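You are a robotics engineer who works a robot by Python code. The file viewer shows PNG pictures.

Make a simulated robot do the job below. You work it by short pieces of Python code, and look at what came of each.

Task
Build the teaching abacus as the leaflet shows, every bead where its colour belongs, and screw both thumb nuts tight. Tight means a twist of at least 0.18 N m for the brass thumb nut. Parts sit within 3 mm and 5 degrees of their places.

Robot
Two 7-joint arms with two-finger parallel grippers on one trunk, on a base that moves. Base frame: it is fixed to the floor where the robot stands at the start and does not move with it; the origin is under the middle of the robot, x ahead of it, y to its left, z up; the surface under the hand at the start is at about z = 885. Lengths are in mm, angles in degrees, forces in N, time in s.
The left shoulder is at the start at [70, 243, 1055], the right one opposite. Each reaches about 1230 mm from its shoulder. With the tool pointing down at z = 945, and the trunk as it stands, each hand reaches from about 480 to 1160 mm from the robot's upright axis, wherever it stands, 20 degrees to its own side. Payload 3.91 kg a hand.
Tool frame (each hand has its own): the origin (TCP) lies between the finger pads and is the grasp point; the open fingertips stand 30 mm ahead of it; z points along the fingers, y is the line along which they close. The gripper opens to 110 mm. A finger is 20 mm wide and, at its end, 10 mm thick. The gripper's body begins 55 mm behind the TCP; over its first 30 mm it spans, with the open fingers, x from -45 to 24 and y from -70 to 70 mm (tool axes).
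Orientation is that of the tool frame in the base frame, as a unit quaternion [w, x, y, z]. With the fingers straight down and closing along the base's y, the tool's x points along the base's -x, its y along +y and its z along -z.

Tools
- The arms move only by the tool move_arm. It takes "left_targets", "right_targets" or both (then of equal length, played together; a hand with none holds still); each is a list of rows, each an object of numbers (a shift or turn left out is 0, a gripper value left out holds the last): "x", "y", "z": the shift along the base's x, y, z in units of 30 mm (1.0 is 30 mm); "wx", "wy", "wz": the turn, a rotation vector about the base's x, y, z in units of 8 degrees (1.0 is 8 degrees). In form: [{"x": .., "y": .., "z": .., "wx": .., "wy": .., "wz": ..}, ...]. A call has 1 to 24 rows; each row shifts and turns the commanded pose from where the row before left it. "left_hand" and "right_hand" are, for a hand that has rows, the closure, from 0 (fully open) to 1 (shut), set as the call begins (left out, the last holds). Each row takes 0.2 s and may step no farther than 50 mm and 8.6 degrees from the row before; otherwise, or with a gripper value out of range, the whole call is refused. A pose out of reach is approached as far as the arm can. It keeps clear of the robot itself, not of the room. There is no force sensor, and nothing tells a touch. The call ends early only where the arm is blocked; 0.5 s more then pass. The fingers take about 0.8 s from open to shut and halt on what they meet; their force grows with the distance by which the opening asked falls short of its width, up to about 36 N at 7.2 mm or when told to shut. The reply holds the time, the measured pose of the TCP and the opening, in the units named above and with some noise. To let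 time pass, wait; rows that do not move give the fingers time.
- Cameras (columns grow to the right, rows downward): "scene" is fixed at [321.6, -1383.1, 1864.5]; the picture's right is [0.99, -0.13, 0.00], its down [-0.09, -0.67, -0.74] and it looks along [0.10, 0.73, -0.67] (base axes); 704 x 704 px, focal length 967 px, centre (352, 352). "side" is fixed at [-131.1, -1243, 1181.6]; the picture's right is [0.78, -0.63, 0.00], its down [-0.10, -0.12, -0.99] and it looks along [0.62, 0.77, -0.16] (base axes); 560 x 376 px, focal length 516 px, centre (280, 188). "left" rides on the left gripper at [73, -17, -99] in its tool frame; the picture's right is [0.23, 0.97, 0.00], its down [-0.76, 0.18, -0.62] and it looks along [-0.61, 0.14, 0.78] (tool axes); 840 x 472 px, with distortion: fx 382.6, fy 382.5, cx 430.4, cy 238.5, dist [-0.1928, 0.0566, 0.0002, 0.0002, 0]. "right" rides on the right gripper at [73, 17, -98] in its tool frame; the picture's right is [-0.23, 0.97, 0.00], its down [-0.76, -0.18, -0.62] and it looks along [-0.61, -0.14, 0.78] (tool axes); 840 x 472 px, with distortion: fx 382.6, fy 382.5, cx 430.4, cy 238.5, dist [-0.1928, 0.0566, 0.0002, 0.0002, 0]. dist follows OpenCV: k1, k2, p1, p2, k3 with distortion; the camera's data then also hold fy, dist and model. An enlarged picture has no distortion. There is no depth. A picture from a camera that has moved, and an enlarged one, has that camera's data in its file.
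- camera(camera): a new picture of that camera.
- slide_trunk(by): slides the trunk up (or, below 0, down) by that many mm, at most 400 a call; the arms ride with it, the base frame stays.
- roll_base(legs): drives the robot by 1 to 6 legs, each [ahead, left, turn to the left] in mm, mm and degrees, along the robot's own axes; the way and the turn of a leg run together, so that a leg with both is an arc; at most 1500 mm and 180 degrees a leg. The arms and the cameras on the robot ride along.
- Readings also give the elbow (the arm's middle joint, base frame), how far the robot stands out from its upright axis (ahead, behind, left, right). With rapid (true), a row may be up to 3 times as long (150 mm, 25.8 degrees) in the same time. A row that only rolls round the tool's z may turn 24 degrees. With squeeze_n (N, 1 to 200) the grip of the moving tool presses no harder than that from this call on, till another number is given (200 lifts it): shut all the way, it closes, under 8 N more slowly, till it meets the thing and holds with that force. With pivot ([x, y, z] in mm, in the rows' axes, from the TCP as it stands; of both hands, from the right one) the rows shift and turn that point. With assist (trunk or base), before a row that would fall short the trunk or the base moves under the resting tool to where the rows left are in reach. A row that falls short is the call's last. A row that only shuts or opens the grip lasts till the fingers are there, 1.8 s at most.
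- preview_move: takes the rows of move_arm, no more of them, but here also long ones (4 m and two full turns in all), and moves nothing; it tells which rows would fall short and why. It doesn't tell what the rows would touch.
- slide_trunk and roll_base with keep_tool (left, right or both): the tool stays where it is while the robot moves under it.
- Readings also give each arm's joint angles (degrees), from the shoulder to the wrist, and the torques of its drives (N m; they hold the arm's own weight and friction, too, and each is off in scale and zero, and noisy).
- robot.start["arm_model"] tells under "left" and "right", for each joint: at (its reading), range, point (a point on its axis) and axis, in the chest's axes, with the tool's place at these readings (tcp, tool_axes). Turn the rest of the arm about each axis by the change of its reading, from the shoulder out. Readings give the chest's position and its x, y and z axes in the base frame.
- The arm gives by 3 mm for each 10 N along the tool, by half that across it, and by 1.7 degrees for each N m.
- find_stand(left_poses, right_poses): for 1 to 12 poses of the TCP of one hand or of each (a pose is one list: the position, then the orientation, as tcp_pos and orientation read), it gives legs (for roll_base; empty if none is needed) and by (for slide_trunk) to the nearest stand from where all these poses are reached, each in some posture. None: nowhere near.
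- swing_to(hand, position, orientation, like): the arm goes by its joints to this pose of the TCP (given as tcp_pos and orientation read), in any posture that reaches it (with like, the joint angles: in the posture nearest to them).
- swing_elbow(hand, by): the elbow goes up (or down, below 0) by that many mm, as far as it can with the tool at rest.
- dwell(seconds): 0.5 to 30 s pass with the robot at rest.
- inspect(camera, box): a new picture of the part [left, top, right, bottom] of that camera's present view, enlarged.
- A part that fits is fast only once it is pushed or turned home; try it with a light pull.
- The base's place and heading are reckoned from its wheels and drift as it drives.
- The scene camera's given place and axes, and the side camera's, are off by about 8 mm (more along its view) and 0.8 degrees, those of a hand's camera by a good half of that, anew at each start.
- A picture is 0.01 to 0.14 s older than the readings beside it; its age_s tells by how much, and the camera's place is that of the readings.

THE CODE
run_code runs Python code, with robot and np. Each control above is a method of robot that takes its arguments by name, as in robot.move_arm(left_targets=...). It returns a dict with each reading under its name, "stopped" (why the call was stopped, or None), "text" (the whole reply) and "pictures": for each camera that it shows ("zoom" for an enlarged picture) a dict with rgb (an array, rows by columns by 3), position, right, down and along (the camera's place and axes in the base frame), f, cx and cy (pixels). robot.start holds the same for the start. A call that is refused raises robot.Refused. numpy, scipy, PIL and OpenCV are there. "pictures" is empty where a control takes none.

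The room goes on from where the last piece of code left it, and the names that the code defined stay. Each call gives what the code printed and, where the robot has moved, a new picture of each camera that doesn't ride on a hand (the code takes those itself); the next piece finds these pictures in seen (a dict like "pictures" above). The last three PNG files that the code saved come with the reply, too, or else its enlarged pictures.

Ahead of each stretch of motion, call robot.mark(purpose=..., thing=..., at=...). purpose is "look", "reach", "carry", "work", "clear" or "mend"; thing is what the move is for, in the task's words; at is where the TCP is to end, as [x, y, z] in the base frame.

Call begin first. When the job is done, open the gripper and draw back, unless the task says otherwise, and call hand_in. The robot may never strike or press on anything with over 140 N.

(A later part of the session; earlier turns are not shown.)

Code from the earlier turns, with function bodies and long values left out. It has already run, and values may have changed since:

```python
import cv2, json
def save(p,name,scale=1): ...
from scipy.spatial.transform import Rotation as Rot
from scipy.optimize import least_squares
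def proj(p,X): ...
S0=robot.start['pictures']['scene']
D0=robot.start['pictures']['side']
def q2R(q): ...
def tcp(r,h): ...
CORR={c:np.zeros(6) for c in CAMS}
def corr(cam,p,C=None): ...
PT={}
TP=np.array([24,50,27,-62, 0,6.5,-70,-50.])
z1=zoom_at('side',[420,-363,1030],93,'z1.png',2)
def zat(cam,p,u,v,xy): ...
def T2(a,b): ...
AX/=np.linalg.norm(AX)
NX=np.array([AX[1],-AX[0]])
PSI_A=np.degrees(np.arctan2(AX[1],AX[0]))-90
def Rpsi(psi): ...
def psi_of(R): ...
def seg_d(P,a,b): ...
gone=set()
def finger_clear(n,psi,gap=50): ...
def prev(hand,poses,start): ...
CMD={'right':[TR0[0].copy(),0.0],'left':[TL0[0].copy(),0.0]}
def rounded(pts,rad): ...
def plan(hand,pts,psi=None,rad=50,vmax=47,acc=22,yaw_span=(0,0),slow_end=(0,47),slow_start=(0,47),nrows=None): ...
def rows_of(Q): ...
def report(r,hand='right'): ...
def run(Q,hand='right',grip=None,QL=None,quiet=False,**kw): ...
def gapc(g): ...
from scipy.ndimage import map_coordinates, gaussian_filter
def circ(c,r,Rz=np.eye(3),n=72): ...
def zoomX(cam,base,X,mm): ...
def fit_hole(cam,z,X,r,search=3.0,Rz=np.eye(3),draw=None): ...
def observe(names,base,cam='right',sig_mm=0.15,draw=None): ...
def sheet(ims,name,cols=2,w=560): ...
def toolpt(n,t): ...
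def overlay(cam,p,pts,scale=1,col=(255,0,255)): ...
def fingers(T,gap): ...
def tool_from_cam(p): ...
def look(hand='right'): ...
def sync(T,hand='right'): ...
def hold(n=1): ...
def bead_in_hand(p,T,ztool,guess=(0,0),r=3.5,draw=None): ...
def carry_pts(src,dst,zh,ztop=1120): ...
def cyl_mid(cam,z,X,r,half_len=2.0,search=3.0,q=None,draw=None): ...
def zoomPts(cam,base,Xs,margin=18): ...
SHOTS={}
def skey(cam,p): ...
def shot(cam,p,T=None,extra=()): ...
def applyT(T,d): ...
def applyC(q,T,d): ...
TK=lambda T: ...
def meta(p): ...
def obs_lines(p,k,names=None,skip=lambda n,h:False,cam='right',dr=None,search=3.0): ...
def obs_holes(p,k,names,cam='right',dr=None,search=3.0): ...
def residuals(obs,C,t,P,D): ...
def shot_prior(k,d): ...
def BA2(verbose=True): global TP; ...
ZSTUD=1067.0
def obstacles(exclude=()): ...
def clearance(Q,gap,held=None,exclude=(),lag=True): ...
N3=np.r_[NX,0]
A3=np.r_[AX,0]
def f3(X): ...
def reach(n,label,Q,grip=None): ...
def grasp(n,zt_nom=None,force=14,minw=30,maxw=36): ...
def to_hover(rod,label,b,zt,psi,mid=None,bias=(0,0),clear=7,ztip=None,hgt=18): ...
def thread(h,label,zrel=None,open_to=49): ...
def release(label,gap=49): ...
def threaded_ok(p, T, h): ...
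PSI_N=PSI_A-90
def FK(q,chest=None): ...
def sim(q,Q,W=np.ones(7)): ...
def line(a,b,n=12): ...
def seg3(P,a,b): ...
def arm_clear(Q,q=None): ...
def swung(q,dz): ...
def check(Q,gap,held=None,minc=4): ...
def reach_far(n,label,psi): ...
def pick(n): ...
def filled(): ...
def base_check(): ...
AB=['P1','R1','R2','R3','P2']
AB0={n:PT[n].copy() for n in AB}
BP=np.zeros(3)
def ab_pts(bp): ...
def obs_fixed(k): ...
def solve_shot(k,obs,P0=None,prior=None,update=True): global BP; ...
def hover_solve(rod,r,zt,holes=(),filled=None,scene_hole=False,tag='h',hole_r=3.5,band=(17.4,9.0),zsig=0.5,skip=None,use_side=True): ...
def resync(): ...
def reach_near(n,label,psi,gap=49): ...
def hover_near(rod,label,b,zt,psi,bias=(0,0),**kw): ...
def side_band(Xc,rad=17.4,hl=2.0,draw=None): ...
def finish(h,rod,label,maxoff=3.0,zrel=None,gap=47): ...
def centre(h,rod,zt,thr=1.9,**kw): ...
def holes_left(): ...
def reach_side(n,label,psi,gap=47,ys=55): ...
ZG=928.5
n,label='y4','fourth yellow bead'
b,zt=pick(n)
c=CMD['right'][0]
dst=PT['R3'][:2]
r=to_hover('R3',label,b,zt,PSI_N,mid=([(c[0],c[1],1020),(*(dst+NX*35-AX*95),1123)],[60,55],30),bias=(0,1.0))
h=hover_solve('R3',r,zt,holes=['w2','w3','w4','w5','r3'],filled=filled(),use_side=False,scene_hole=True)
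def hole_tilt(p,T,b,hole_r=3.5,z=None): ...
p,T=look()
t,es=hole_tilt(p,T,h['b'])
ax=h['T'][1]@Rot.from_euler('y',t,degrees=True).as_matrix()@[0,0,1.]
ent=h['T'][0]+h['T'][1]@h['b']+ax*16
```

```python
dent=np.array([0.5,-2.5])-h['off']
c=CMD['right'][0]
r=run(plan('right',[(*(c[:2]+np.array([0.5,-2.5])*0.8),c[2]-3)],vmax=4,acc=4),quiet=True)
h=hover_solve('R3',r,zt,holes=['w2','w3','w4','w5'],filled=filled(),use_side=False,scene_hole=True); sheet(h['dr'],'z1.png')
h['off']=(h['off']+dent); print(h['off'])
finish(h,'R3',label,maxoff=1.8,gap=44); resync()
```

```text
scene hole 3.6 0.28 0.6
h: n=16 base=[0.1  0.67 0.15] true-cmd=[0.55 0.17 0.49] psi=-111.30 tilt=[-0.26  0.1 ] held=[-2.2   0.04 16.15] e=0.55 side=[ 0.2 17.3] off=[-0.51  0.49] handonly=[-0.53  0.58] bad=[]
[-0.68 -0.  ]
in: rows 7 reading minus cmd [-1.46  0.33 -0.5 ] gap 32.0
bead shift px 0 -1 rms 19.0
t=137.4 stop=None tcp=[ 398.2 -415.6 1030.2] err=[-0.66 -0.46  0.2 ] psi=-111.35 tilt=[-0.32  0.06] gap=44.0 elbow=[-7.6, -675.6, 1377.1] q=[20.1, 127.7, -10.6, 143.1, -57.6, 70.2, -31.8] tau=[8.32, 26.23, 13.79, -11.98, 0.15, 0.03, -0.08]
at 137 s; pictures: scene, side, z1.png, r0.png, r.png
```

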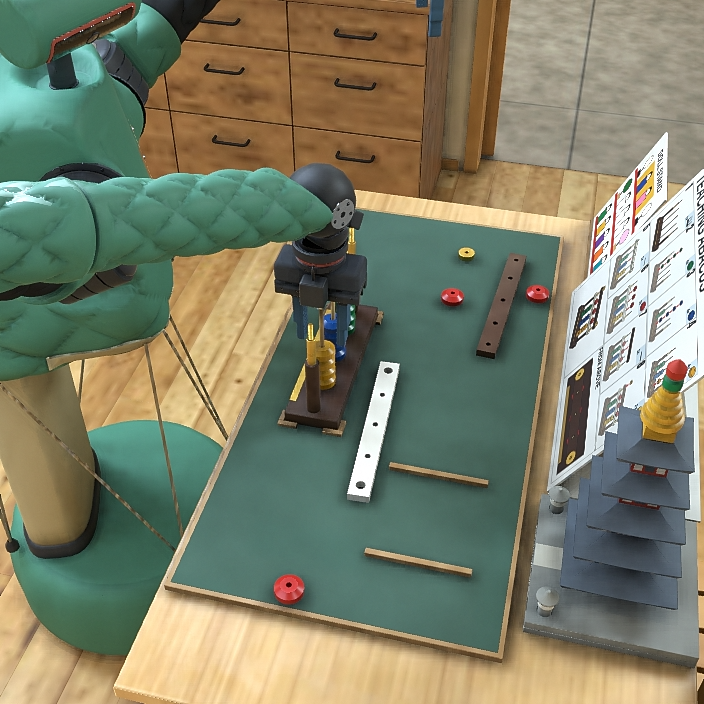

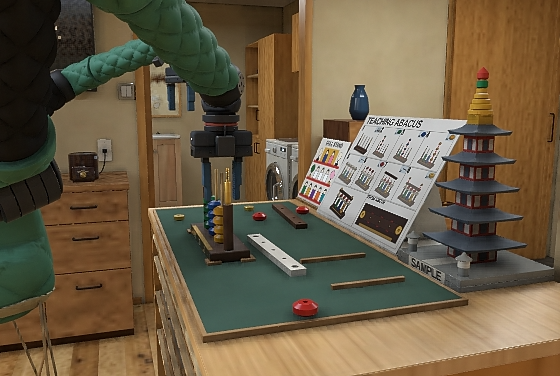

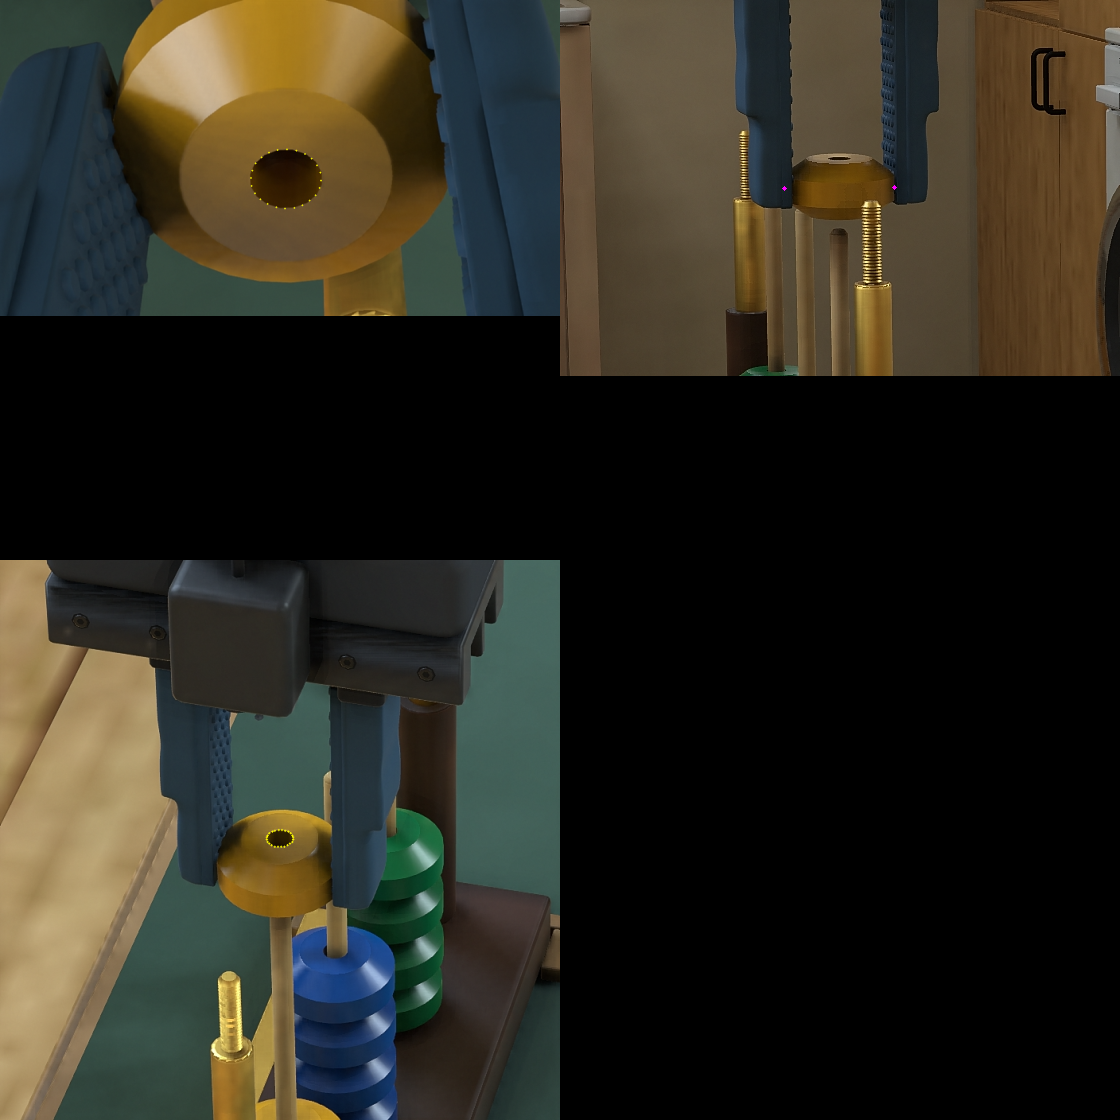

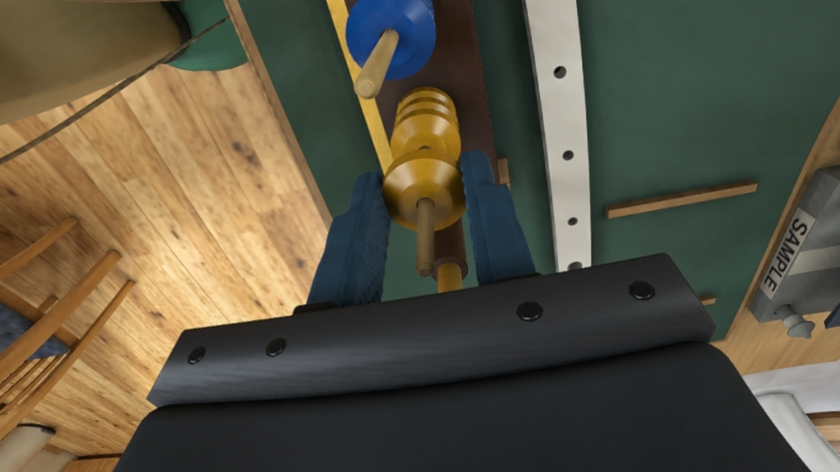

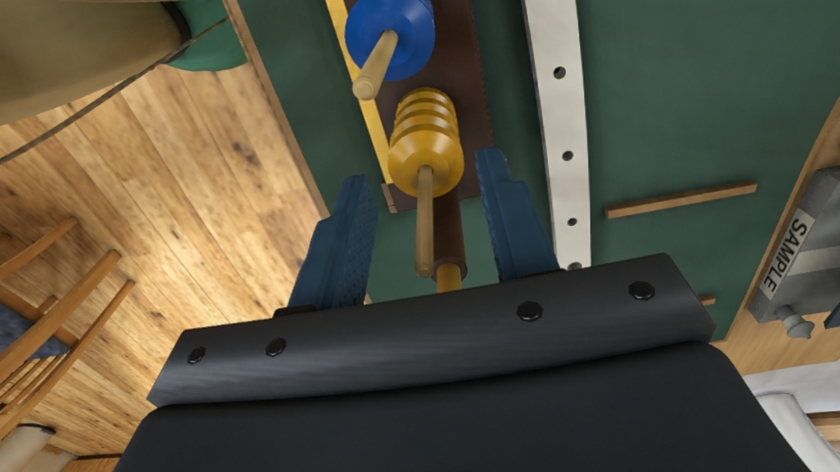

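```python
def bar_psi(a,b): v=PT[a][:2]-PT[b][:2]; return float(np.degrees(np.arctan2(v[1],v[0]))-180)
psw=bar_psi('w1','w5'); g=PT['w3']; c=CMD['right'][0]; print(psw,g)
Q=plan('right',[(c[0],c[1],1120),(g[0],g[1],1112),(g[0],g[1],928.0)],psw,rad=[42,48],slow_end=(14,12),yaw_span=(60,100)); check(Q,44)
r=reach('w','white bar',Q)
p,T=look(); k=shot('right',p); SHOTS[k]['extra']=[tcp(r,'right')]
obs=obs_holes(p,k,['w2','w3','w4'])+obs_lines(p,k,names=['P2','R3']); Tw,_,bad=solve_shot(k,obs,update=False)
print(len(obs),bad,Tw[0],psi_of(Tw[1]),'w3 in tool',Tw[1].T@(PT['w3']-Tw[0]),'w2',Tw[1].T@(PT['w2']-Tw[0])); save(p,'r.png')
```

```text
-108.27777579338809 [ 460.82 -495.7   906.94]
rows 10 hand (14.0, 'tip-1', [403.0, -421.0, 1084.0, -111.0]) arm ((40, 'fore2', [461.0, -496.0, 928.0]), 'elbow min z', 1312)
t=140.0 stop=None tcp=[ 460.  -495.7  927.5] err=[-0.82  0.   -0.5 ] psi=-108.55 tilt=[0.09 0.07] gap=44.0 elbow=[49.9, -718.1, 1316.1] q=[12.0, 120.1, -19.6, 135.6, -72.3, 65.5, -38.0] tau=[15.38, 32.4, 17.23, -6.56, 0.18, -0.06, -0.11]
no hole w4 3.86 1.23 0.29
2 [] [ 461.27 -495.58  927.82] -108.5734451052166 w3 in tool [-0.29 -0.38 20.89] w2 [57.56 -0.68 20.98]
at 140 s; pictures: scene, side, r.png
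```

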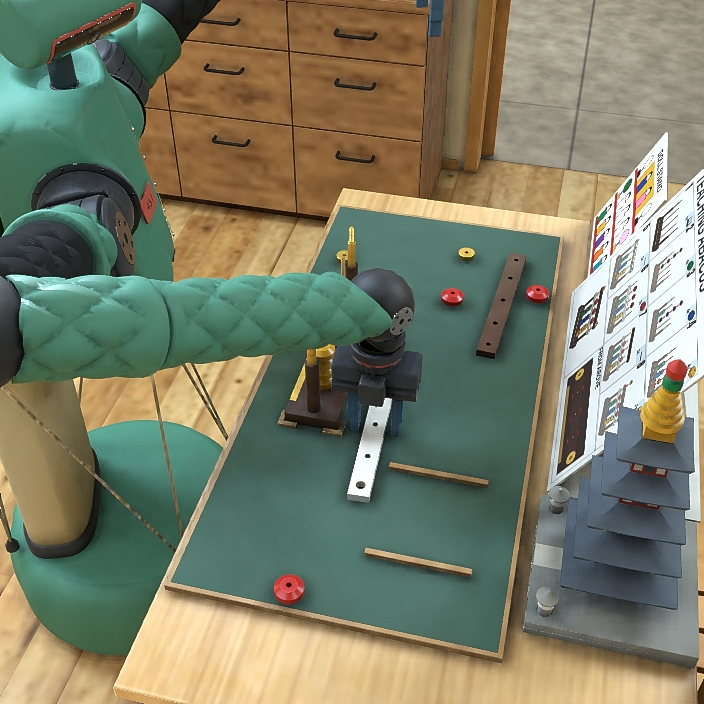

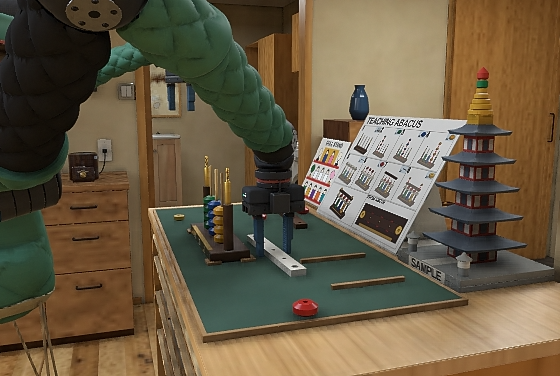

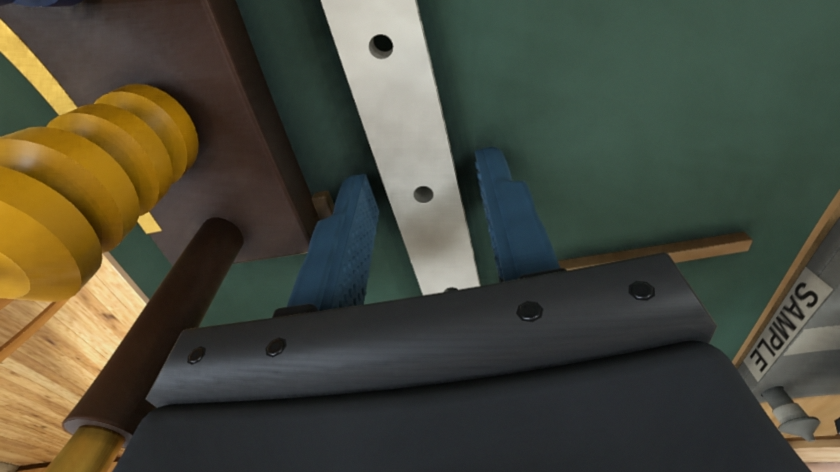

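```python
r=run(hold(1),grip=1.0,squeeze_n=25)
p,T=look(); ztw=float(np.mean([927.8,r['right_tcp_pos'][2],T[0][2],927.5])-PT['w3'][2])
b3=bead_in_hand(p,T,ztw,r=4.0); b2=bead_in_hand(p,T,ztw,guess=(57.8,0),r=4.0); print(ztw,b3,b2)
dyaw=np.degrees(np.arctan2(*(b2[0]-b3[0])[[1,0]])); print('bar yaw in tool',dyaw)
gone.add('w')
ab_psi=bar_psi('P1','P2'); psi=ab_psi+dyaw   # tool z points down, so a turn in the tool is the opposite in the room
dst=PT['R2'][:2]-(Rpsi(psi)@np.r_[b3[0][:2],0])[:2]+[0,0.3]; c=CMD['right'][0]
zh=ZSTUD+5+12+ztw
Q=plan('right',[(c[0],c[1],1128),(*dst,1128),(*dst,zh)],psi,rad=[45,22],vmax=40,slow_start=(8,12),slow_end=(15,10),yaw_span=(60,30))
BARBOX=((-124,-14,20),(124,14,34)); print(len(Q),clearance(Q,28,BARBOX),arm_clear(Q)[:3])
assert clearance(Q,28,BARBOX)[0]>2.5
robot.mark(purpose='carry',thing='white bar',at=f3([*dst,1000.1+12+ztw]))
r=run(Q)
p,T=look(); save(p,'r.png'); save(zoomX('side',D0,[410,-390,1065],130),'z1.png',2); save(zoomX('scene',S0,[415,-375,1060],220),'z2.png',1.5)
```

```text
t=141.5 stop=None tcp=[ 459.8 -496.3  928.2] err=[-1.02 -0.6   0.2 ] psi=-108.14 tilt=[-0.23  0.12] gap=27.6 elbow=[45.4, -715.7, 1314.8] q=[12.2, 120.0, -19.7, 135.4, -72.0, 65.7, -38.8] tau=[14.34, 32.01, 18.03, -7.99, 0.1, 0.02, -0.02]
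21.19735609616191 (array([-0.32,  0.05, 21.2 ]), np.float64(3.9849815825086012), 0.19411741027530371, 0.5629391961286334) (array([57.69, -0.34, 21.2 ]), np.float64(3.9697103241020253), 0.1990550857655788, 0.6)
bar yaw in tool -0.3818376636670786
13 (3.2, 'held', [420.0, -362.0, 1105.0, -111.0]) ((40, 'fore2', [461.0, -496.0, 928.0]), 'elbow min z', 1313)
t=144.5 stop=None tcp=[ 417.9 -361.1 1104.1] err=[-1.68  0.8  -1.1 ] psi=-111.35 tilt=[-0.03 -0.16] gap=27.6 elbow=[11.2, -636.6, 1422.7] q=[14.5, 132.8, 4.3, 139.1, -46.6, 72.6, -30.5] tau=[10.05, 23.5, 13.93, -16.54, 0.22, 0.13, -0.15]
at 145 s; pictures: scene, side, r.png, z1.png, z2.png
```

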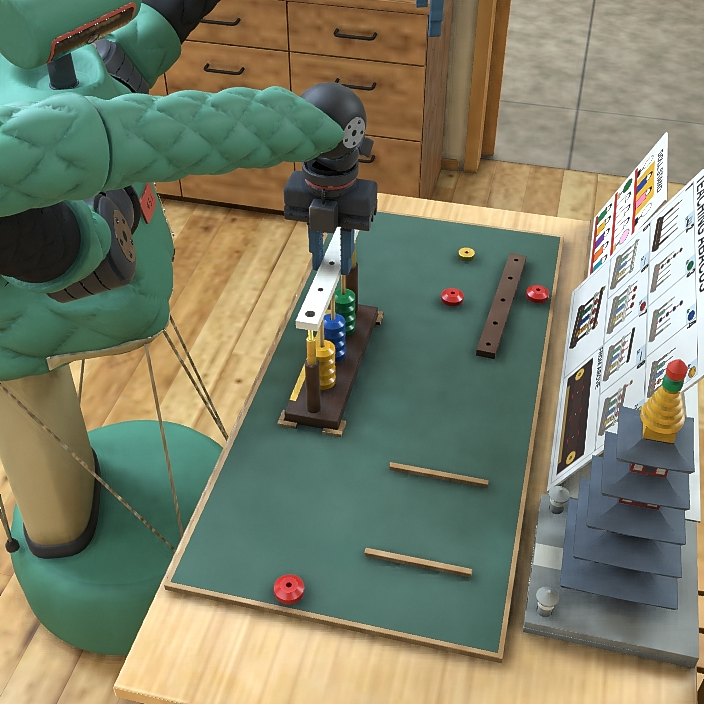

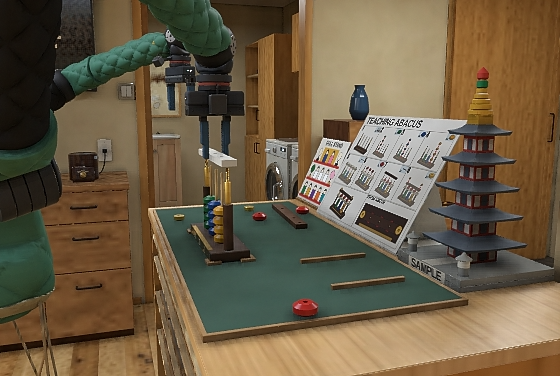

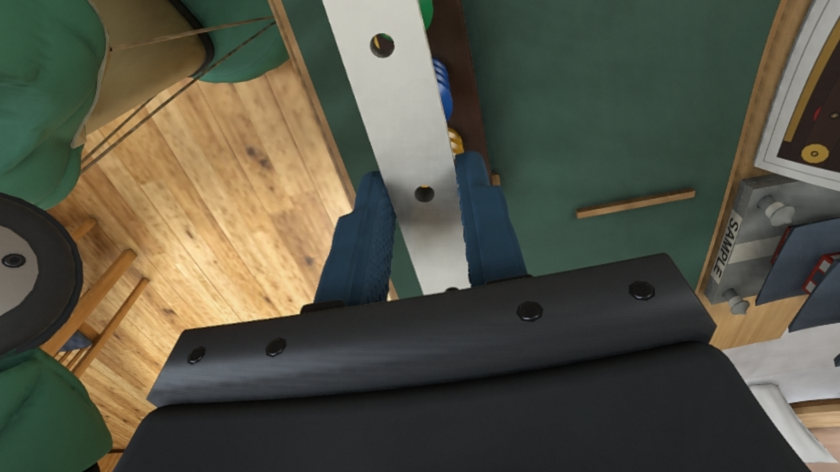

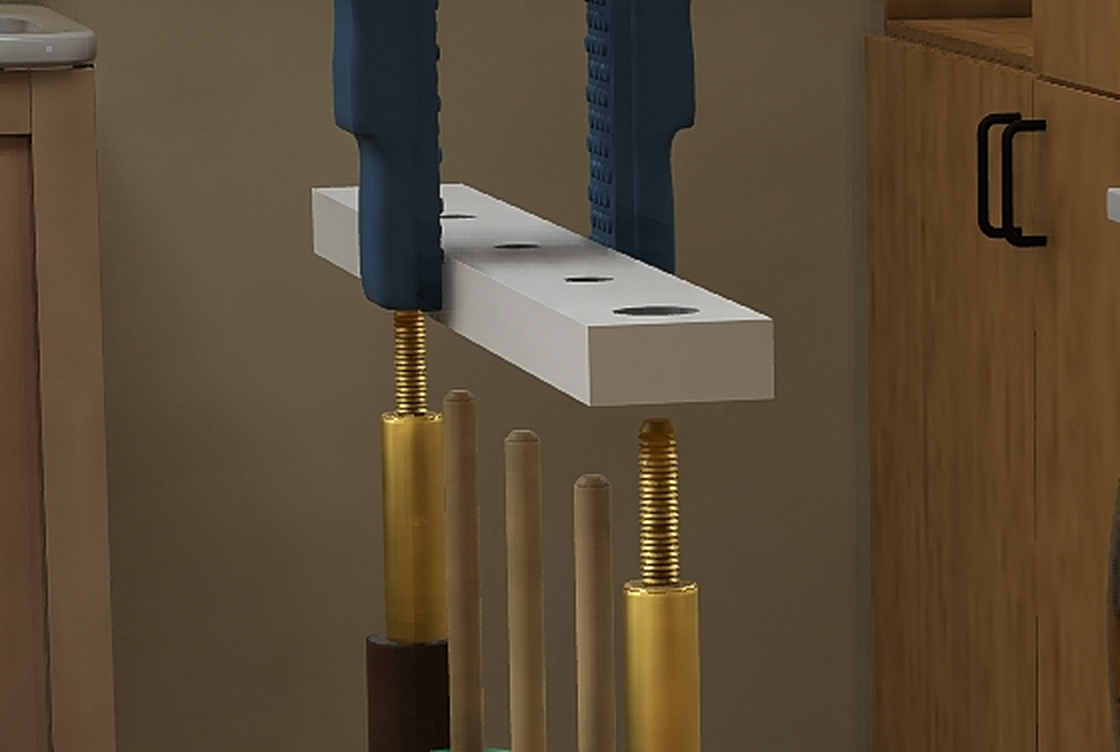

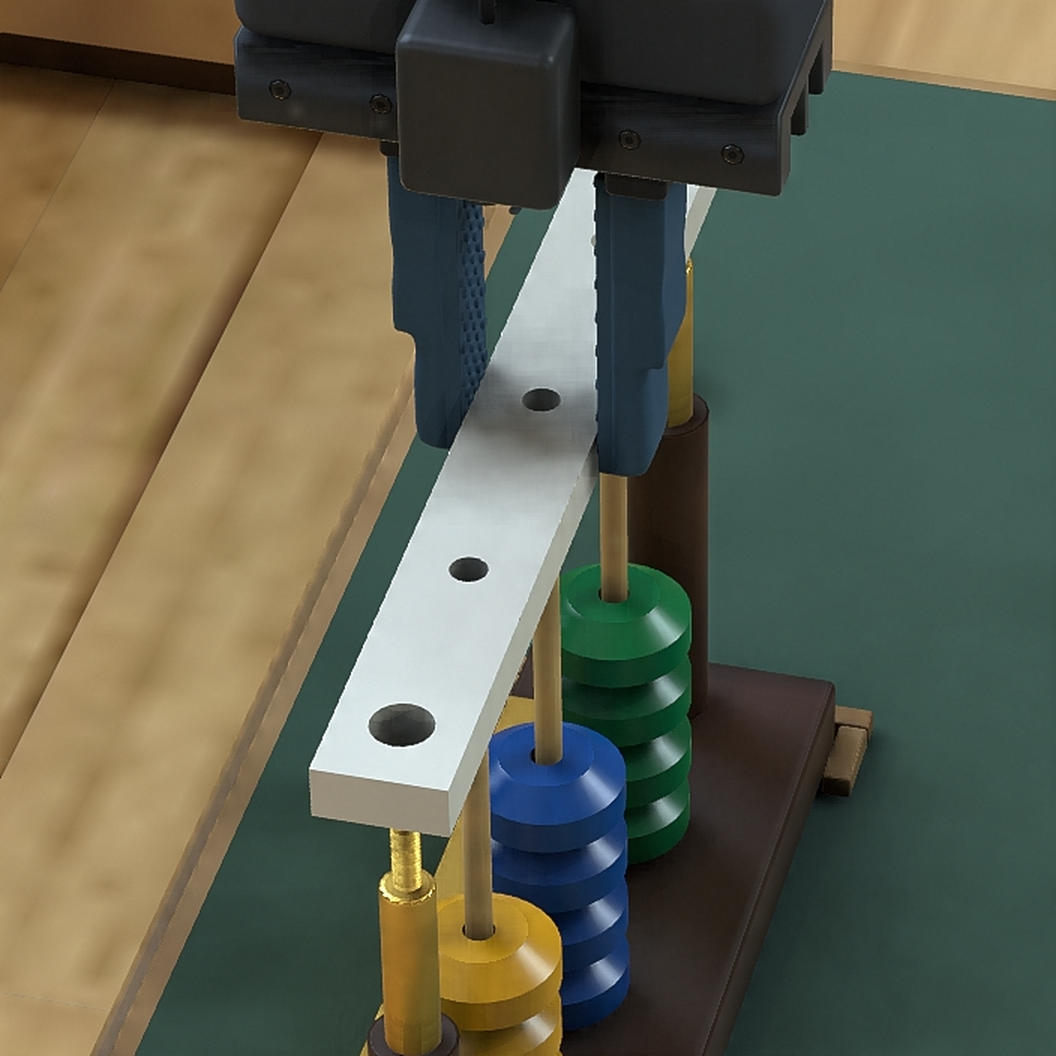

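```python
def edge_obs(cam,z,A,B_,search=4.0,draw=None):
    q=corr(cam,z); a,b=proj(q,np.array([A,B_])); t=b-a; L=np.linalg.norm(t); t/=L; nn=np.array([-t[1],t[0]])
    im=z.setdefault('_l',gaussian_filter(np.asarray(z['rgb'],float),(0.6,0.6,0)))
    ds=np.arange(-search,search,0.1); P=a+np.linspace(0,L,30)[:,None,None]*t+ds[None,:,None]*nn
    pr=np.stack([map_coordinates(im[...,c],[P[...,1]-.5,P[...,0]-.5],order=1).mean(0) for c in range(3)],1)
    g=np.linalg.norm(np.gradient(gaussian_filter(pr,(4,0)),axis=0),axis=1); i=g.argmax()
    w=np.abs(ds-ds[i])<1.5; ww=np.maximum(g[w]-0.4*g[i],0); d=(ds[w]*ww).sum()/ww.sum()
    m=(a+b)/2+d*nn
    if draw is not None: cv2.line(draw,tuple((a+d*nn).astype(int)),tuple((b+d*nn).astype(int)),(255,0,255),1)
    return m,g[i]*10
def bar_T(x): return np.array(x[:3]),Rot.from_euler('ZYX',x[3:6],degrees=True).as_matrix()
BH=[107.7,57.85,0,-57.85,-107.7]; BL,BW,BTK=124.1,14.05,12.0
def bar_solve(x0,hr,holes=(2,3,4),lines=True,extra_edges=True,tag='bar'):
    global BP
    x=np.array(x0,float); zs=zoomX('side',D0,[410,-390,x[2]-18],100); zc=zoomX('scene',S0,[402,-410,x[2]-22],150)
    for it in range(2):
        c,R=bar_T(x); W=lambda p:c+R@np.array(p,float); obs=[]
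        Is=np.ascontiguousarray(zs['rgb']).astype(np.uint8).copy(); Ic=np.ascontiguousarray(zc['rgb']).astype(np.uint8).copy()
        for i in holes:
            cc,rr,e,sc=fit_hole('scene',zc,W((BH[i],0,0)),hr[i],search=3 if it==0 else 1)
            cv2.circle(Ic,tuple(cc.astype(int)),2,(255,0,255),-1)
            if sc>0.25 and e<0.6: obs.append(('pt',zc,'scene',cc,(BH[i],0,0),0.5))
            else: print('lost hole',i,rr,e,sc)
        E=[('side',(-BL,BW,-2),(-BL,BW,-10)),('side',(-BL,-BW,-2),(-BL,-BW,-10)),('side',(BL,BW,-2),(BL,BW,-10)),
           ('side',(-BL,10,0),(-BL,-10,0)),('side',(-BL,12,-12),(-BL,7,-12)),('side',(-BL,-7,-12),(-BL,-12,-12)),('side',(BL,13,0),(BL,7,0)),('side',(-115,BW,-12),(-40,BW,-12)),
           ('scene',(-120,BW,0),(-70,BW,0)),('scene',(-60,BW,0),(-20,BW,0)),('scene',(-120,-BW,0),(-70,-BW,0)),('scene',(-60,-BW,0),(-20,-BW,0)),('scene',(-BL,11,0),(-BL,-11,0))]
        for cam,A,B_ in E:
            z=zs if cam=='side' else zc
            m,g=edge_obs(cam,z,W(A),W(B_),search=(8 if it==0 else 3),draw=Is if cam=='side' else Ic)
            if g>4: obs.append(('ln',z,cam,m,(A,B_),0.5))
        def rb(x):
            c,R=bar_T(x); out=[]
            for k,z,cam,uv,G,s in obs:
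                U=proj(corr(cam,z),c+np.array(G,float)@R.T)
                if k=='pt': out+=list((U-uv)/s)
                else: t=U[1]-U[0]; t/=np.linalg.norm(t); out.append(((uv-U[0])@[-t[1],t[0]])/s)
            return np.r_[out,x[5]/0.3]
        s=least_squares(rb,x,loss='cauchy',f_scale=1.5); x=s.x
    print(tag,'pose',x,'res',s.fun.round(1))
    if lines:
        ol=[o for o in obs_fixed(None) if o['h']<x[2]-16]
        for n,hh,rad in(('P2',1015,5.7),('R3',1000,3),('R2',1002,3),('R1',1002,3)):
            if hh>x[2]-45: continue
            m=cyl_mid('scene',zc,(*PT[n][:2],hh),rad,search=1.2,draw=Ic)
            if m is not None and abs(m[2]-rad)<0.4: ol.append(dict(cam='scene',p=meta(zc),uv=m[0],n=n,h=hh,sig=0.15/m[4],shot=None,kind='line'))
        bp0=BP.copy(); s=least_squares(lambda b:np.r_[residuals(ol,CORR,TP,ab_pts(b),{}),(b-bp0)/0.4],BP,loss='cauchy',f_scale=1.5)
        BP=s.x; PT.update(ab_pts(BP)); print('base',BP,[(o['cam'],o['n']) for o in ol],s.fun[:-3:2].round(1))
    c,R=bar_T(x); offs=np.array([PT[n][:2]-(c+R@[BH[i],0,-12])[:2] for i,n in enumerate(AB)])
    dy=bar_psi('P1','P2')+180-x[3]
    print('off',offs.mean(0),'a,n',offs.mean(0)@AX,offs.mean(0)@NX,'dyaw',round(dy,2),'bottom z ends',(c+R@[BH[0],0,-12])[2],(c+R@[BH[4],0,-12])[2])
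    sheet([Is,Ic],'z1.png',2,704)
    return x,offs.mean(0),dy
HW=[6.5,4,4,4,6.5]
xb,off,dy=bar_solve([418.5,-362,1104.3-ztw,68.9,0,0],HW)
```

```text
bar pose [ 419.52 -362.66 1083.56   69.01    0.19   -0.26] res [-0.5 -0.  -0.1  0.4  0.4  0.5 -1.1  0.1  0.2  0.8 -0.  -0.   0.3  0.4  0.4  0.7 -1.5 -1.1  3.1 -0.9]
base [0.31 0.7  0.01] [('side', 'R2'), ('side', 'R3'), ('side', 'P2'), ('side', 'P2'), ('scene', 'P2'), ('scene', 'R3'), ('scene', 'R2'), ('scene', 'R1')] [-1.4  0.5  0.4 -0.2 -0.6  0.5 -0.1  0.6]
off [0.16 0.23] a,n 0.27500874959924565 0.06156159026097609 dyaw -0.19 bottom z ends 1071.2102686089454 1071.9109131329556
at 145 s; pictures: z1.png
```

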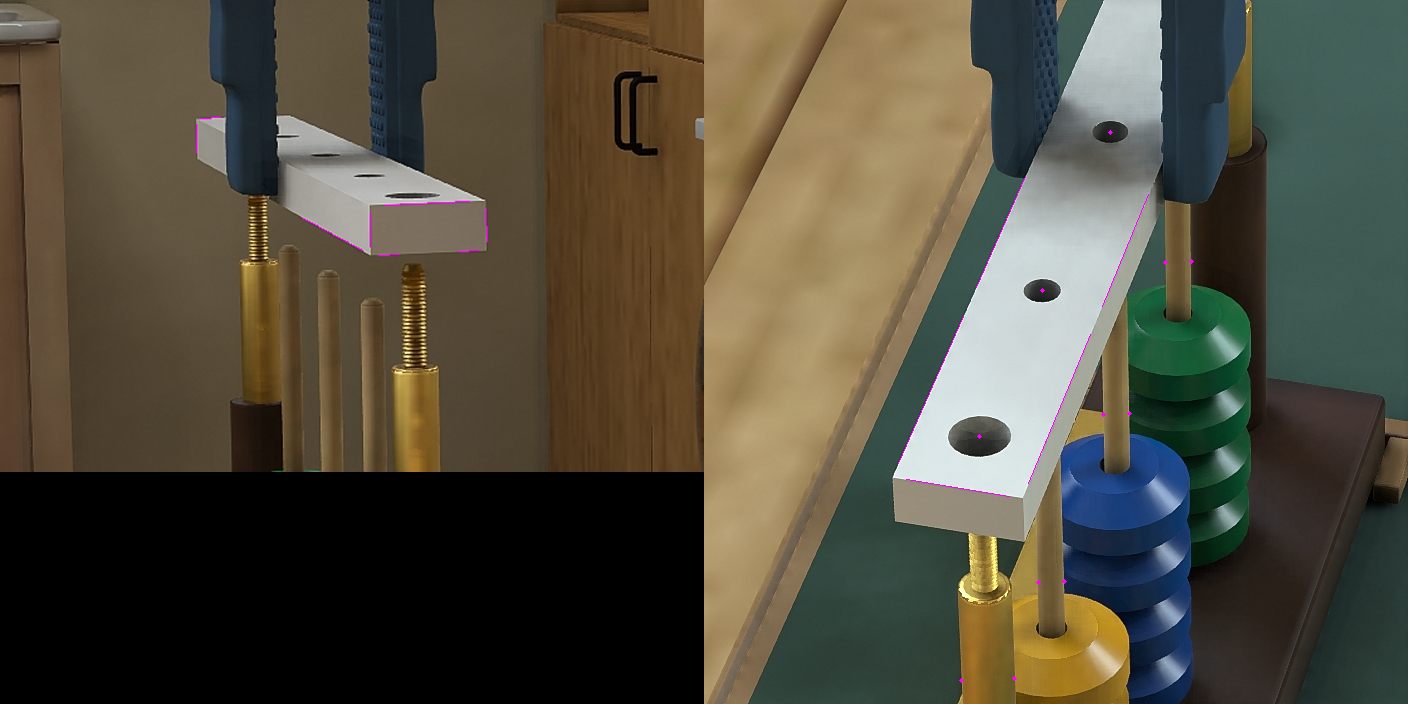

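```python
c,ps=CMD['right']; dz=1071.5-1044.5
r=run(plan('right',[(c[0]+off[0],c[1]+off[1],c[2]-dz)],ps+dy,vmax=7,acc=5,yaw_span=(0,18)))
xb,off,dy=bar_solve([xb[0],xb[1],xb[2]-dz,68.85,0.2,0],HW)
```

```text
t=145.9 stop=None tcp=[ 419.9 -361.7 1078.4] err=[ 0.17 -0.04  0.2 ] psi=-111.76 tilt=[-0.25 -0.03] gap=27.6 elbow=[25.4, -639.0, 1422.0] q=[12.7, 132.7, 3.0, 140.6, -49.0, 69.6, -29.1] tau=[11.79, 23.54, 13.1, -15.19, -0.2, -0.22, -0.07]
bar pose [ 420.59 -362.35 1057.78   68.55    0.17   -0.2 ] res [-0.2 -0.1 -0.1  0.4  0.2  0.6 -1.2  0.4  0.1  0.7 -0.1  0.   0.2  0.5  0.5  0.8 -1.4 -1.   2.9 -0.7]
base [0.08 0.72 0.27] [('side', 'P2'), ('scene', 'R3'), ('scene', 'R2'), ('scene', 'R1')] [ 0.  -0.1  0.4 -0.5]
off [-1.13 -0.07] a,n -0.46761425126062456 -1.0283952205501508 dyaw 0.42 bottom z ends 1045.4546322357523 1046.0993033752268
at 146 s; pictures: scene, side, z1.png
```

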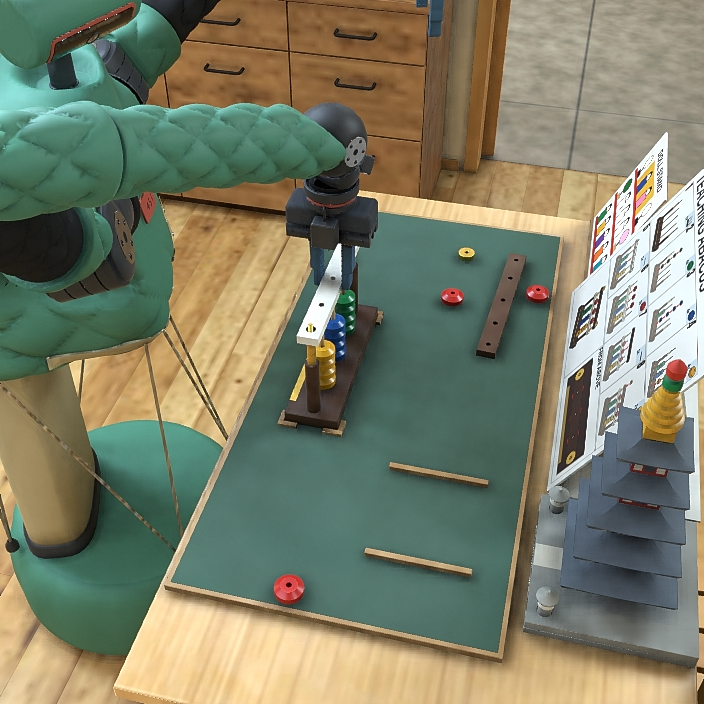

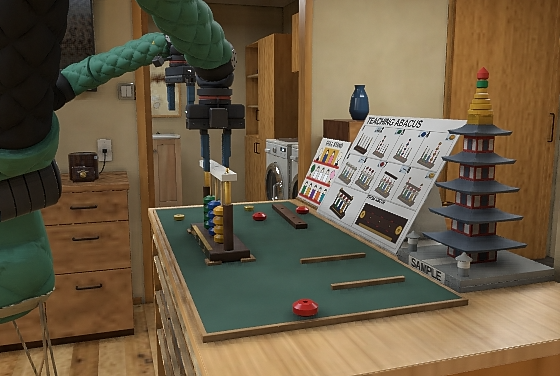

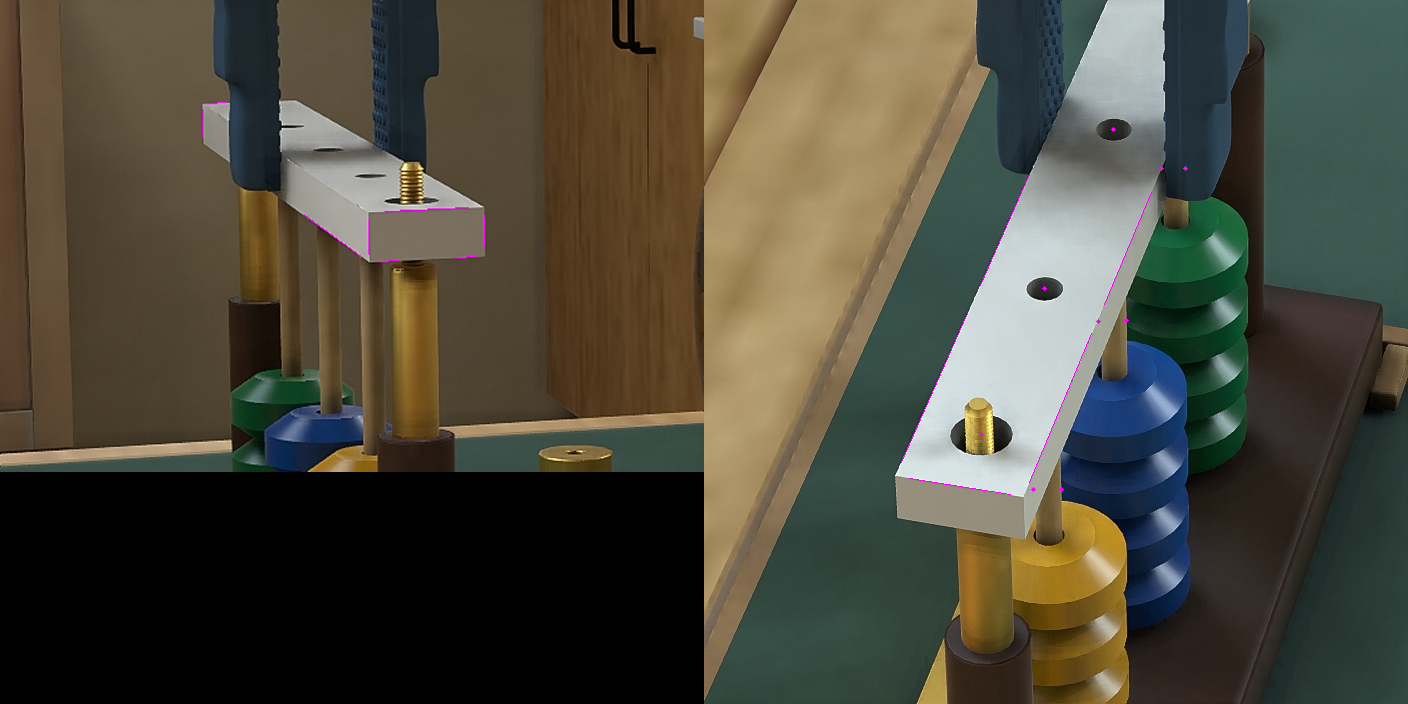

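```python
def base_from_side(zmax,bp0=None,zc_list=()):
    global BP
    z=zoomX('side',D0,[420,-363,1030],100); q=corr('side',z); ol=[]
    for n,hh,rad in(('P1',1020,5.7),('R1',1015,3),('R2',1015,3),('R3',1015,3),('P2',1020,5.7)):
        if hh>zmax: continue
        X=np.r_[AB0[n][:2],hh]; m0=cyl_mid('side',z1,X,rad,search=1.2,half_len=5); m=cyl_mid('side',z,X,rad,search=1.2,half_len=5)
        print(n,'shift left',round(m[1]-m0[1],2),'r',round(m0[2],2),round(m[2],2),end=' | ')
    print()
BP=np.array([0.31,0.7,0.01]); PT.update(ab_pts(BP)); base_from_side(1040)
print('expected',[(n,round(float((PT[n]-AB0[n])[:2]@[-0.86,0.51]),2)) for n in AB])
c,ps=CMD['right']
r=run(plan('right',[(c[0]-0.8,c[1]-0.1,c[2]-2)],ps+0.25,vmax=3,acc=3))
xb,off,dy=bar_solve([xb[0]-0.8,xb[1],xb[2]-2,68.8,0.2,0],HW,lines=False); base_from_side(1040)
```

```text
P1 shift left 0.27 r 5.63 5.45 | R1 shift left 0.26 r 2.87 2.99 | R2 shift left 0.44 r 2.97 2.66 | R3 shift left 0.49 r 2.97 2.73 | P2 shift left 0.19 r 5.65 5.58 | 
expected [('P1', 0.1), ('R1', 0.1), ('R2', 0.09), ('R3', 0.09), ('P2', 0.08)]
t=146.5 stop=None tcp=[ 419.7 -362.6 1076.2] err=[ 0.77 -0.84  0.  ] psi=-111.44 tilt=[-0.35 -0.1 ] gap=27.6 elbow=[23.9, -642.9, 1419.0] q=[12.6, 132.4, 2.8, 140.8, -49.4, 69.5, -29.3] tau=[11.36, 24.64, 13.83, -15.31, 0.0, 0.05, 0.05]
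bar pose [ 419.93 -362.52 1054.4    68.53    0.19   -0.24] res [-0.2 -0.   0.1  0.5  0.   0.6 -1.3  0.1 -0.1  0.8 -0.1  0.2  0.4  0.5  0.3  0.5 -1.4 -1.3  2.8 -0.8]
off [-0.24  0.09] a,n -0.0018717738161182305 -0.2575530795876106 dyaw 0.3 bottom z ends 1042.0428900856407 1042.75314312833
P1 shift left 0.01 r 5.63 5.71 | R1 shift left 0.25 r 2.87 2.97 | R2 shift left 0.42 r 2.97 2.69 | R3 shift left 0.48 r 2.97 2.73 | P2 shift left 0.16 r 5.65 5.56 |
at 146 s; pictures: scene, side, z1.png
```

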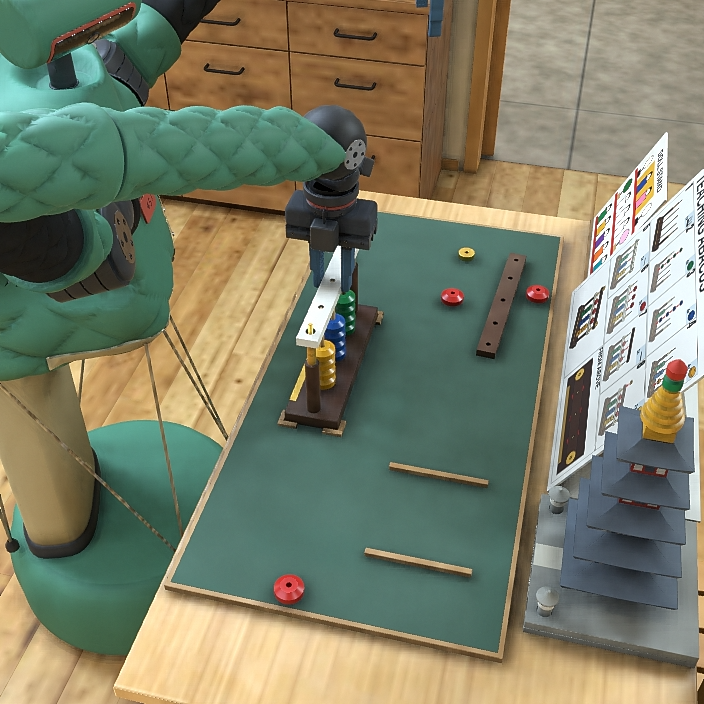

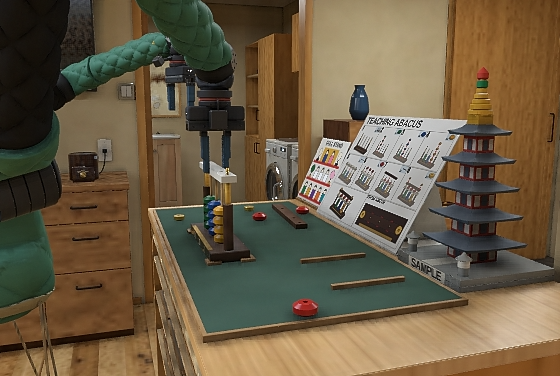

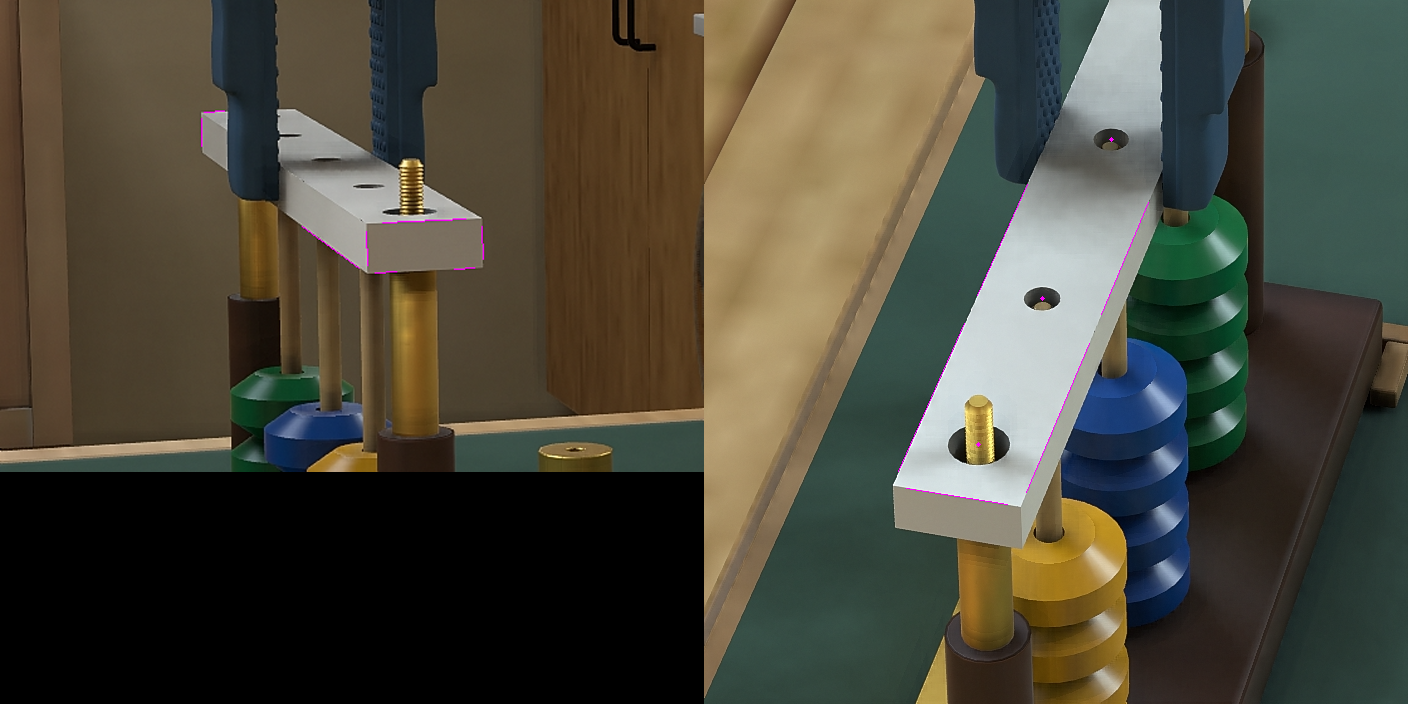

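```python
c,ps=CMD['right']
r=run(plan('right',[(c[0]-0.25,c[1]+0.1,c[2]-6)],ps+0.2,vmax=2.5,acc=3,yaw_span=(0,5)))
xb,off,dy=bar_solve([xb[0]-0.2,xb[1],xb[2]-6,68.7,0.2,0],HW,holes=(),lines=False); base_from_side(1030)
```

```text
t=147.3 stop=None tcp=[ 419.1 -362.3 1068.4] err=[ 0.42 -0.64 -1.8 ] psi=-111.44 tilt=[-0.35 -0.1 ] gap=27.6 elbow=[27.8, -641.2, 1421.8] q=[12.2, 132.3, 2.6, 141.2, -50.0, 69.0, -28.9] tau=[12.15, 24.42, 13.81, -14.65, 0.02, -0.12, -0.08]
bar pose [ 419.55 -362.86 1048.79   69.      0.2    -0.18] res [-1.5 -0.1 -0.3  1.   0.   0.4  0.2  0.6  0.   0.4 -1.5 -1.5 -0.5 -0.6]
off [0.15 0.43] a,n 0.4526376911717757 -0.017919133625608662 dyaw -0.17 bottom z ends 1036.411210255418 1037.174653708705
P1 shift left 0.07 r 5.63 5.7 | R1 shift left 0.31 r 2.87 3.02 | R2 shift left 0.46 r 2.97 2.65 | R3 shift left 0.55 r 2.97 2.67 | P2 shift left 0.17 r 5.65 5.57 |
at 147 s; pictures: scene, side, z1.png
```

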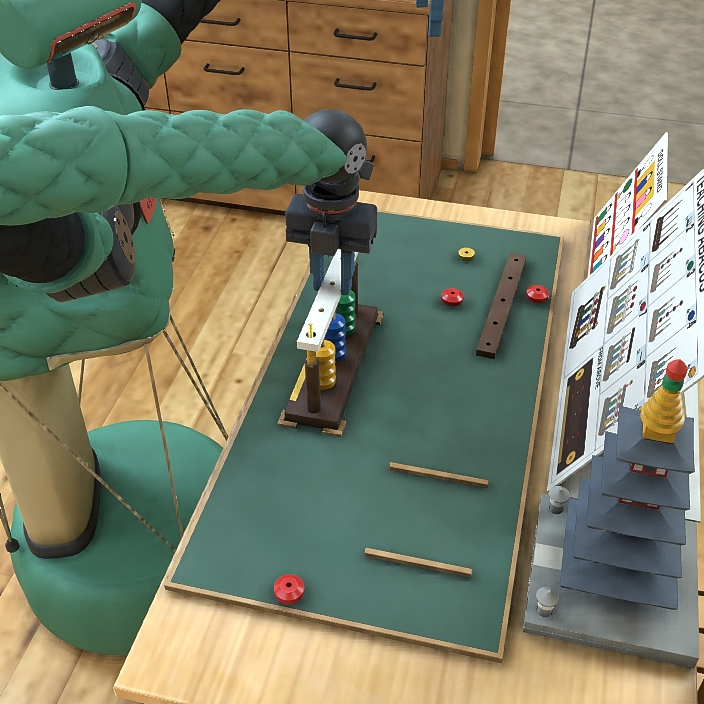

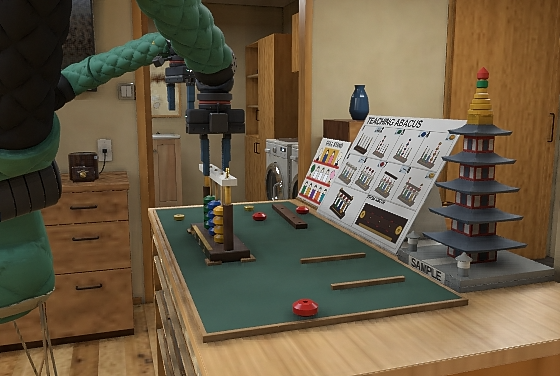

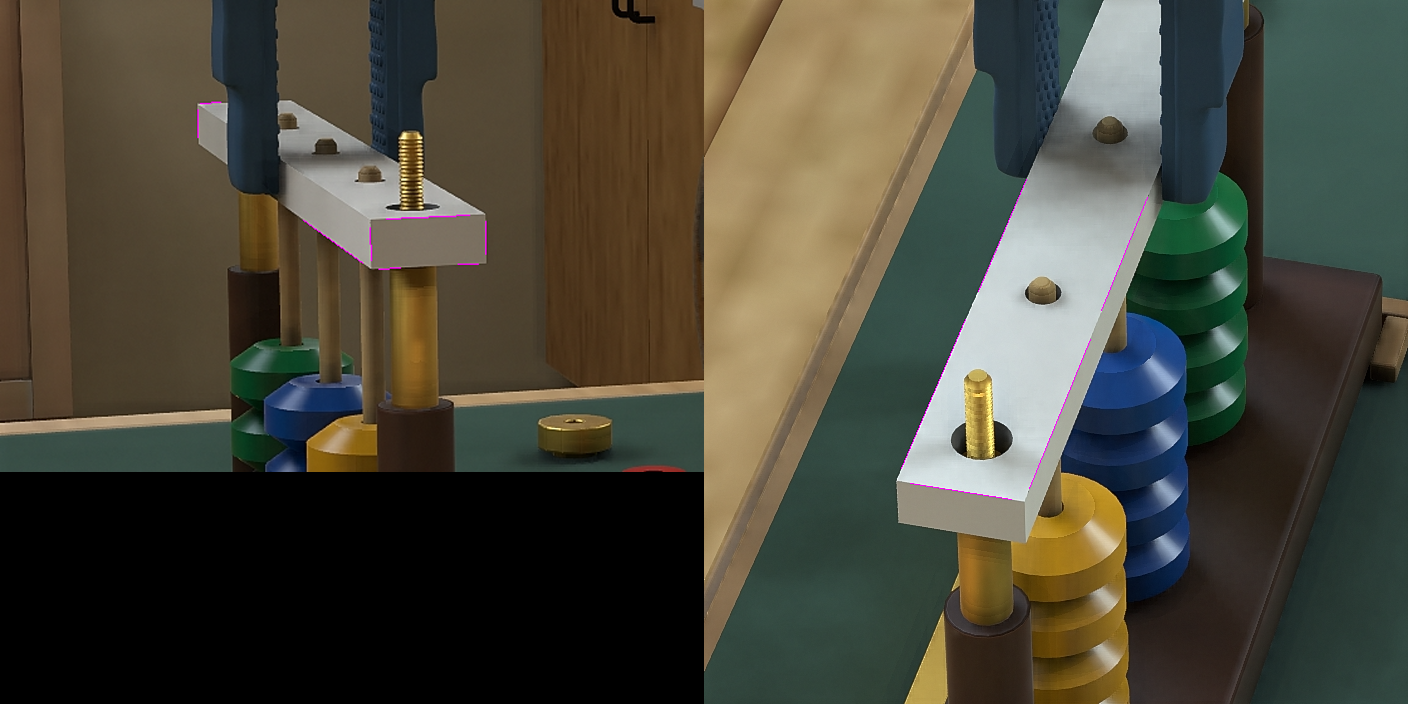

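```python
c,ps=CMD['right']
r=run(plan('right',[(c[0]+0.1,c[1]+0.2,c[2]-36.7)],ps,vmax=12,acc=8,slow_end=(5,4)))
xb,off,dy=bar_solve([xb[0],xb[1],xb[2]-36.5,68.9,0.1,0],HW,holes=(),lines=False)
if abs(xb[2]-1012.1)<1.5 and abs(xb[4])<0.8:
    r=release('white bar',49); report(r); resync()
    xb,off,dy=bar_solve(xb,HW,holes=(),lines=False)
save(zoomX('side',D0,[420,-363,990],280),'z2.png',2)
```

```text
t=148.6 stop=None tcp=[ 419.7 -362.  1034.1] err=[ 0.92 -0.54  0.6 ] psi=-111.44 tilt=[-0.35 -0.1 ] gap=27.6 elbow=[47.4, -642.5, 1416.3] q=[9.5, 132.0, 0.8, 143.1, -53.9, 65.0, -27.1] tau=[13.18, 24.92, 13.64, -13.33, 0.18, -0.13, 0.01]
bar pose [ 420.19 -362.66 1013.64   68.96    0.2    -0.2 ] res [-1.9 -0.4 -0.3  1.   0.3  0.5  0.2  0.8 -0.1  0.3 -1.8 -1.4 -0.7 -0.7]
off [-0.49  0.24] a,n 0.043379721356180206 -0.545503197432578 dyaw -0.13 bottom z ends 1001.2669536745573 1002.0088065938536
at 149 s; pictures: scene, side, z1.png, z2.png
```

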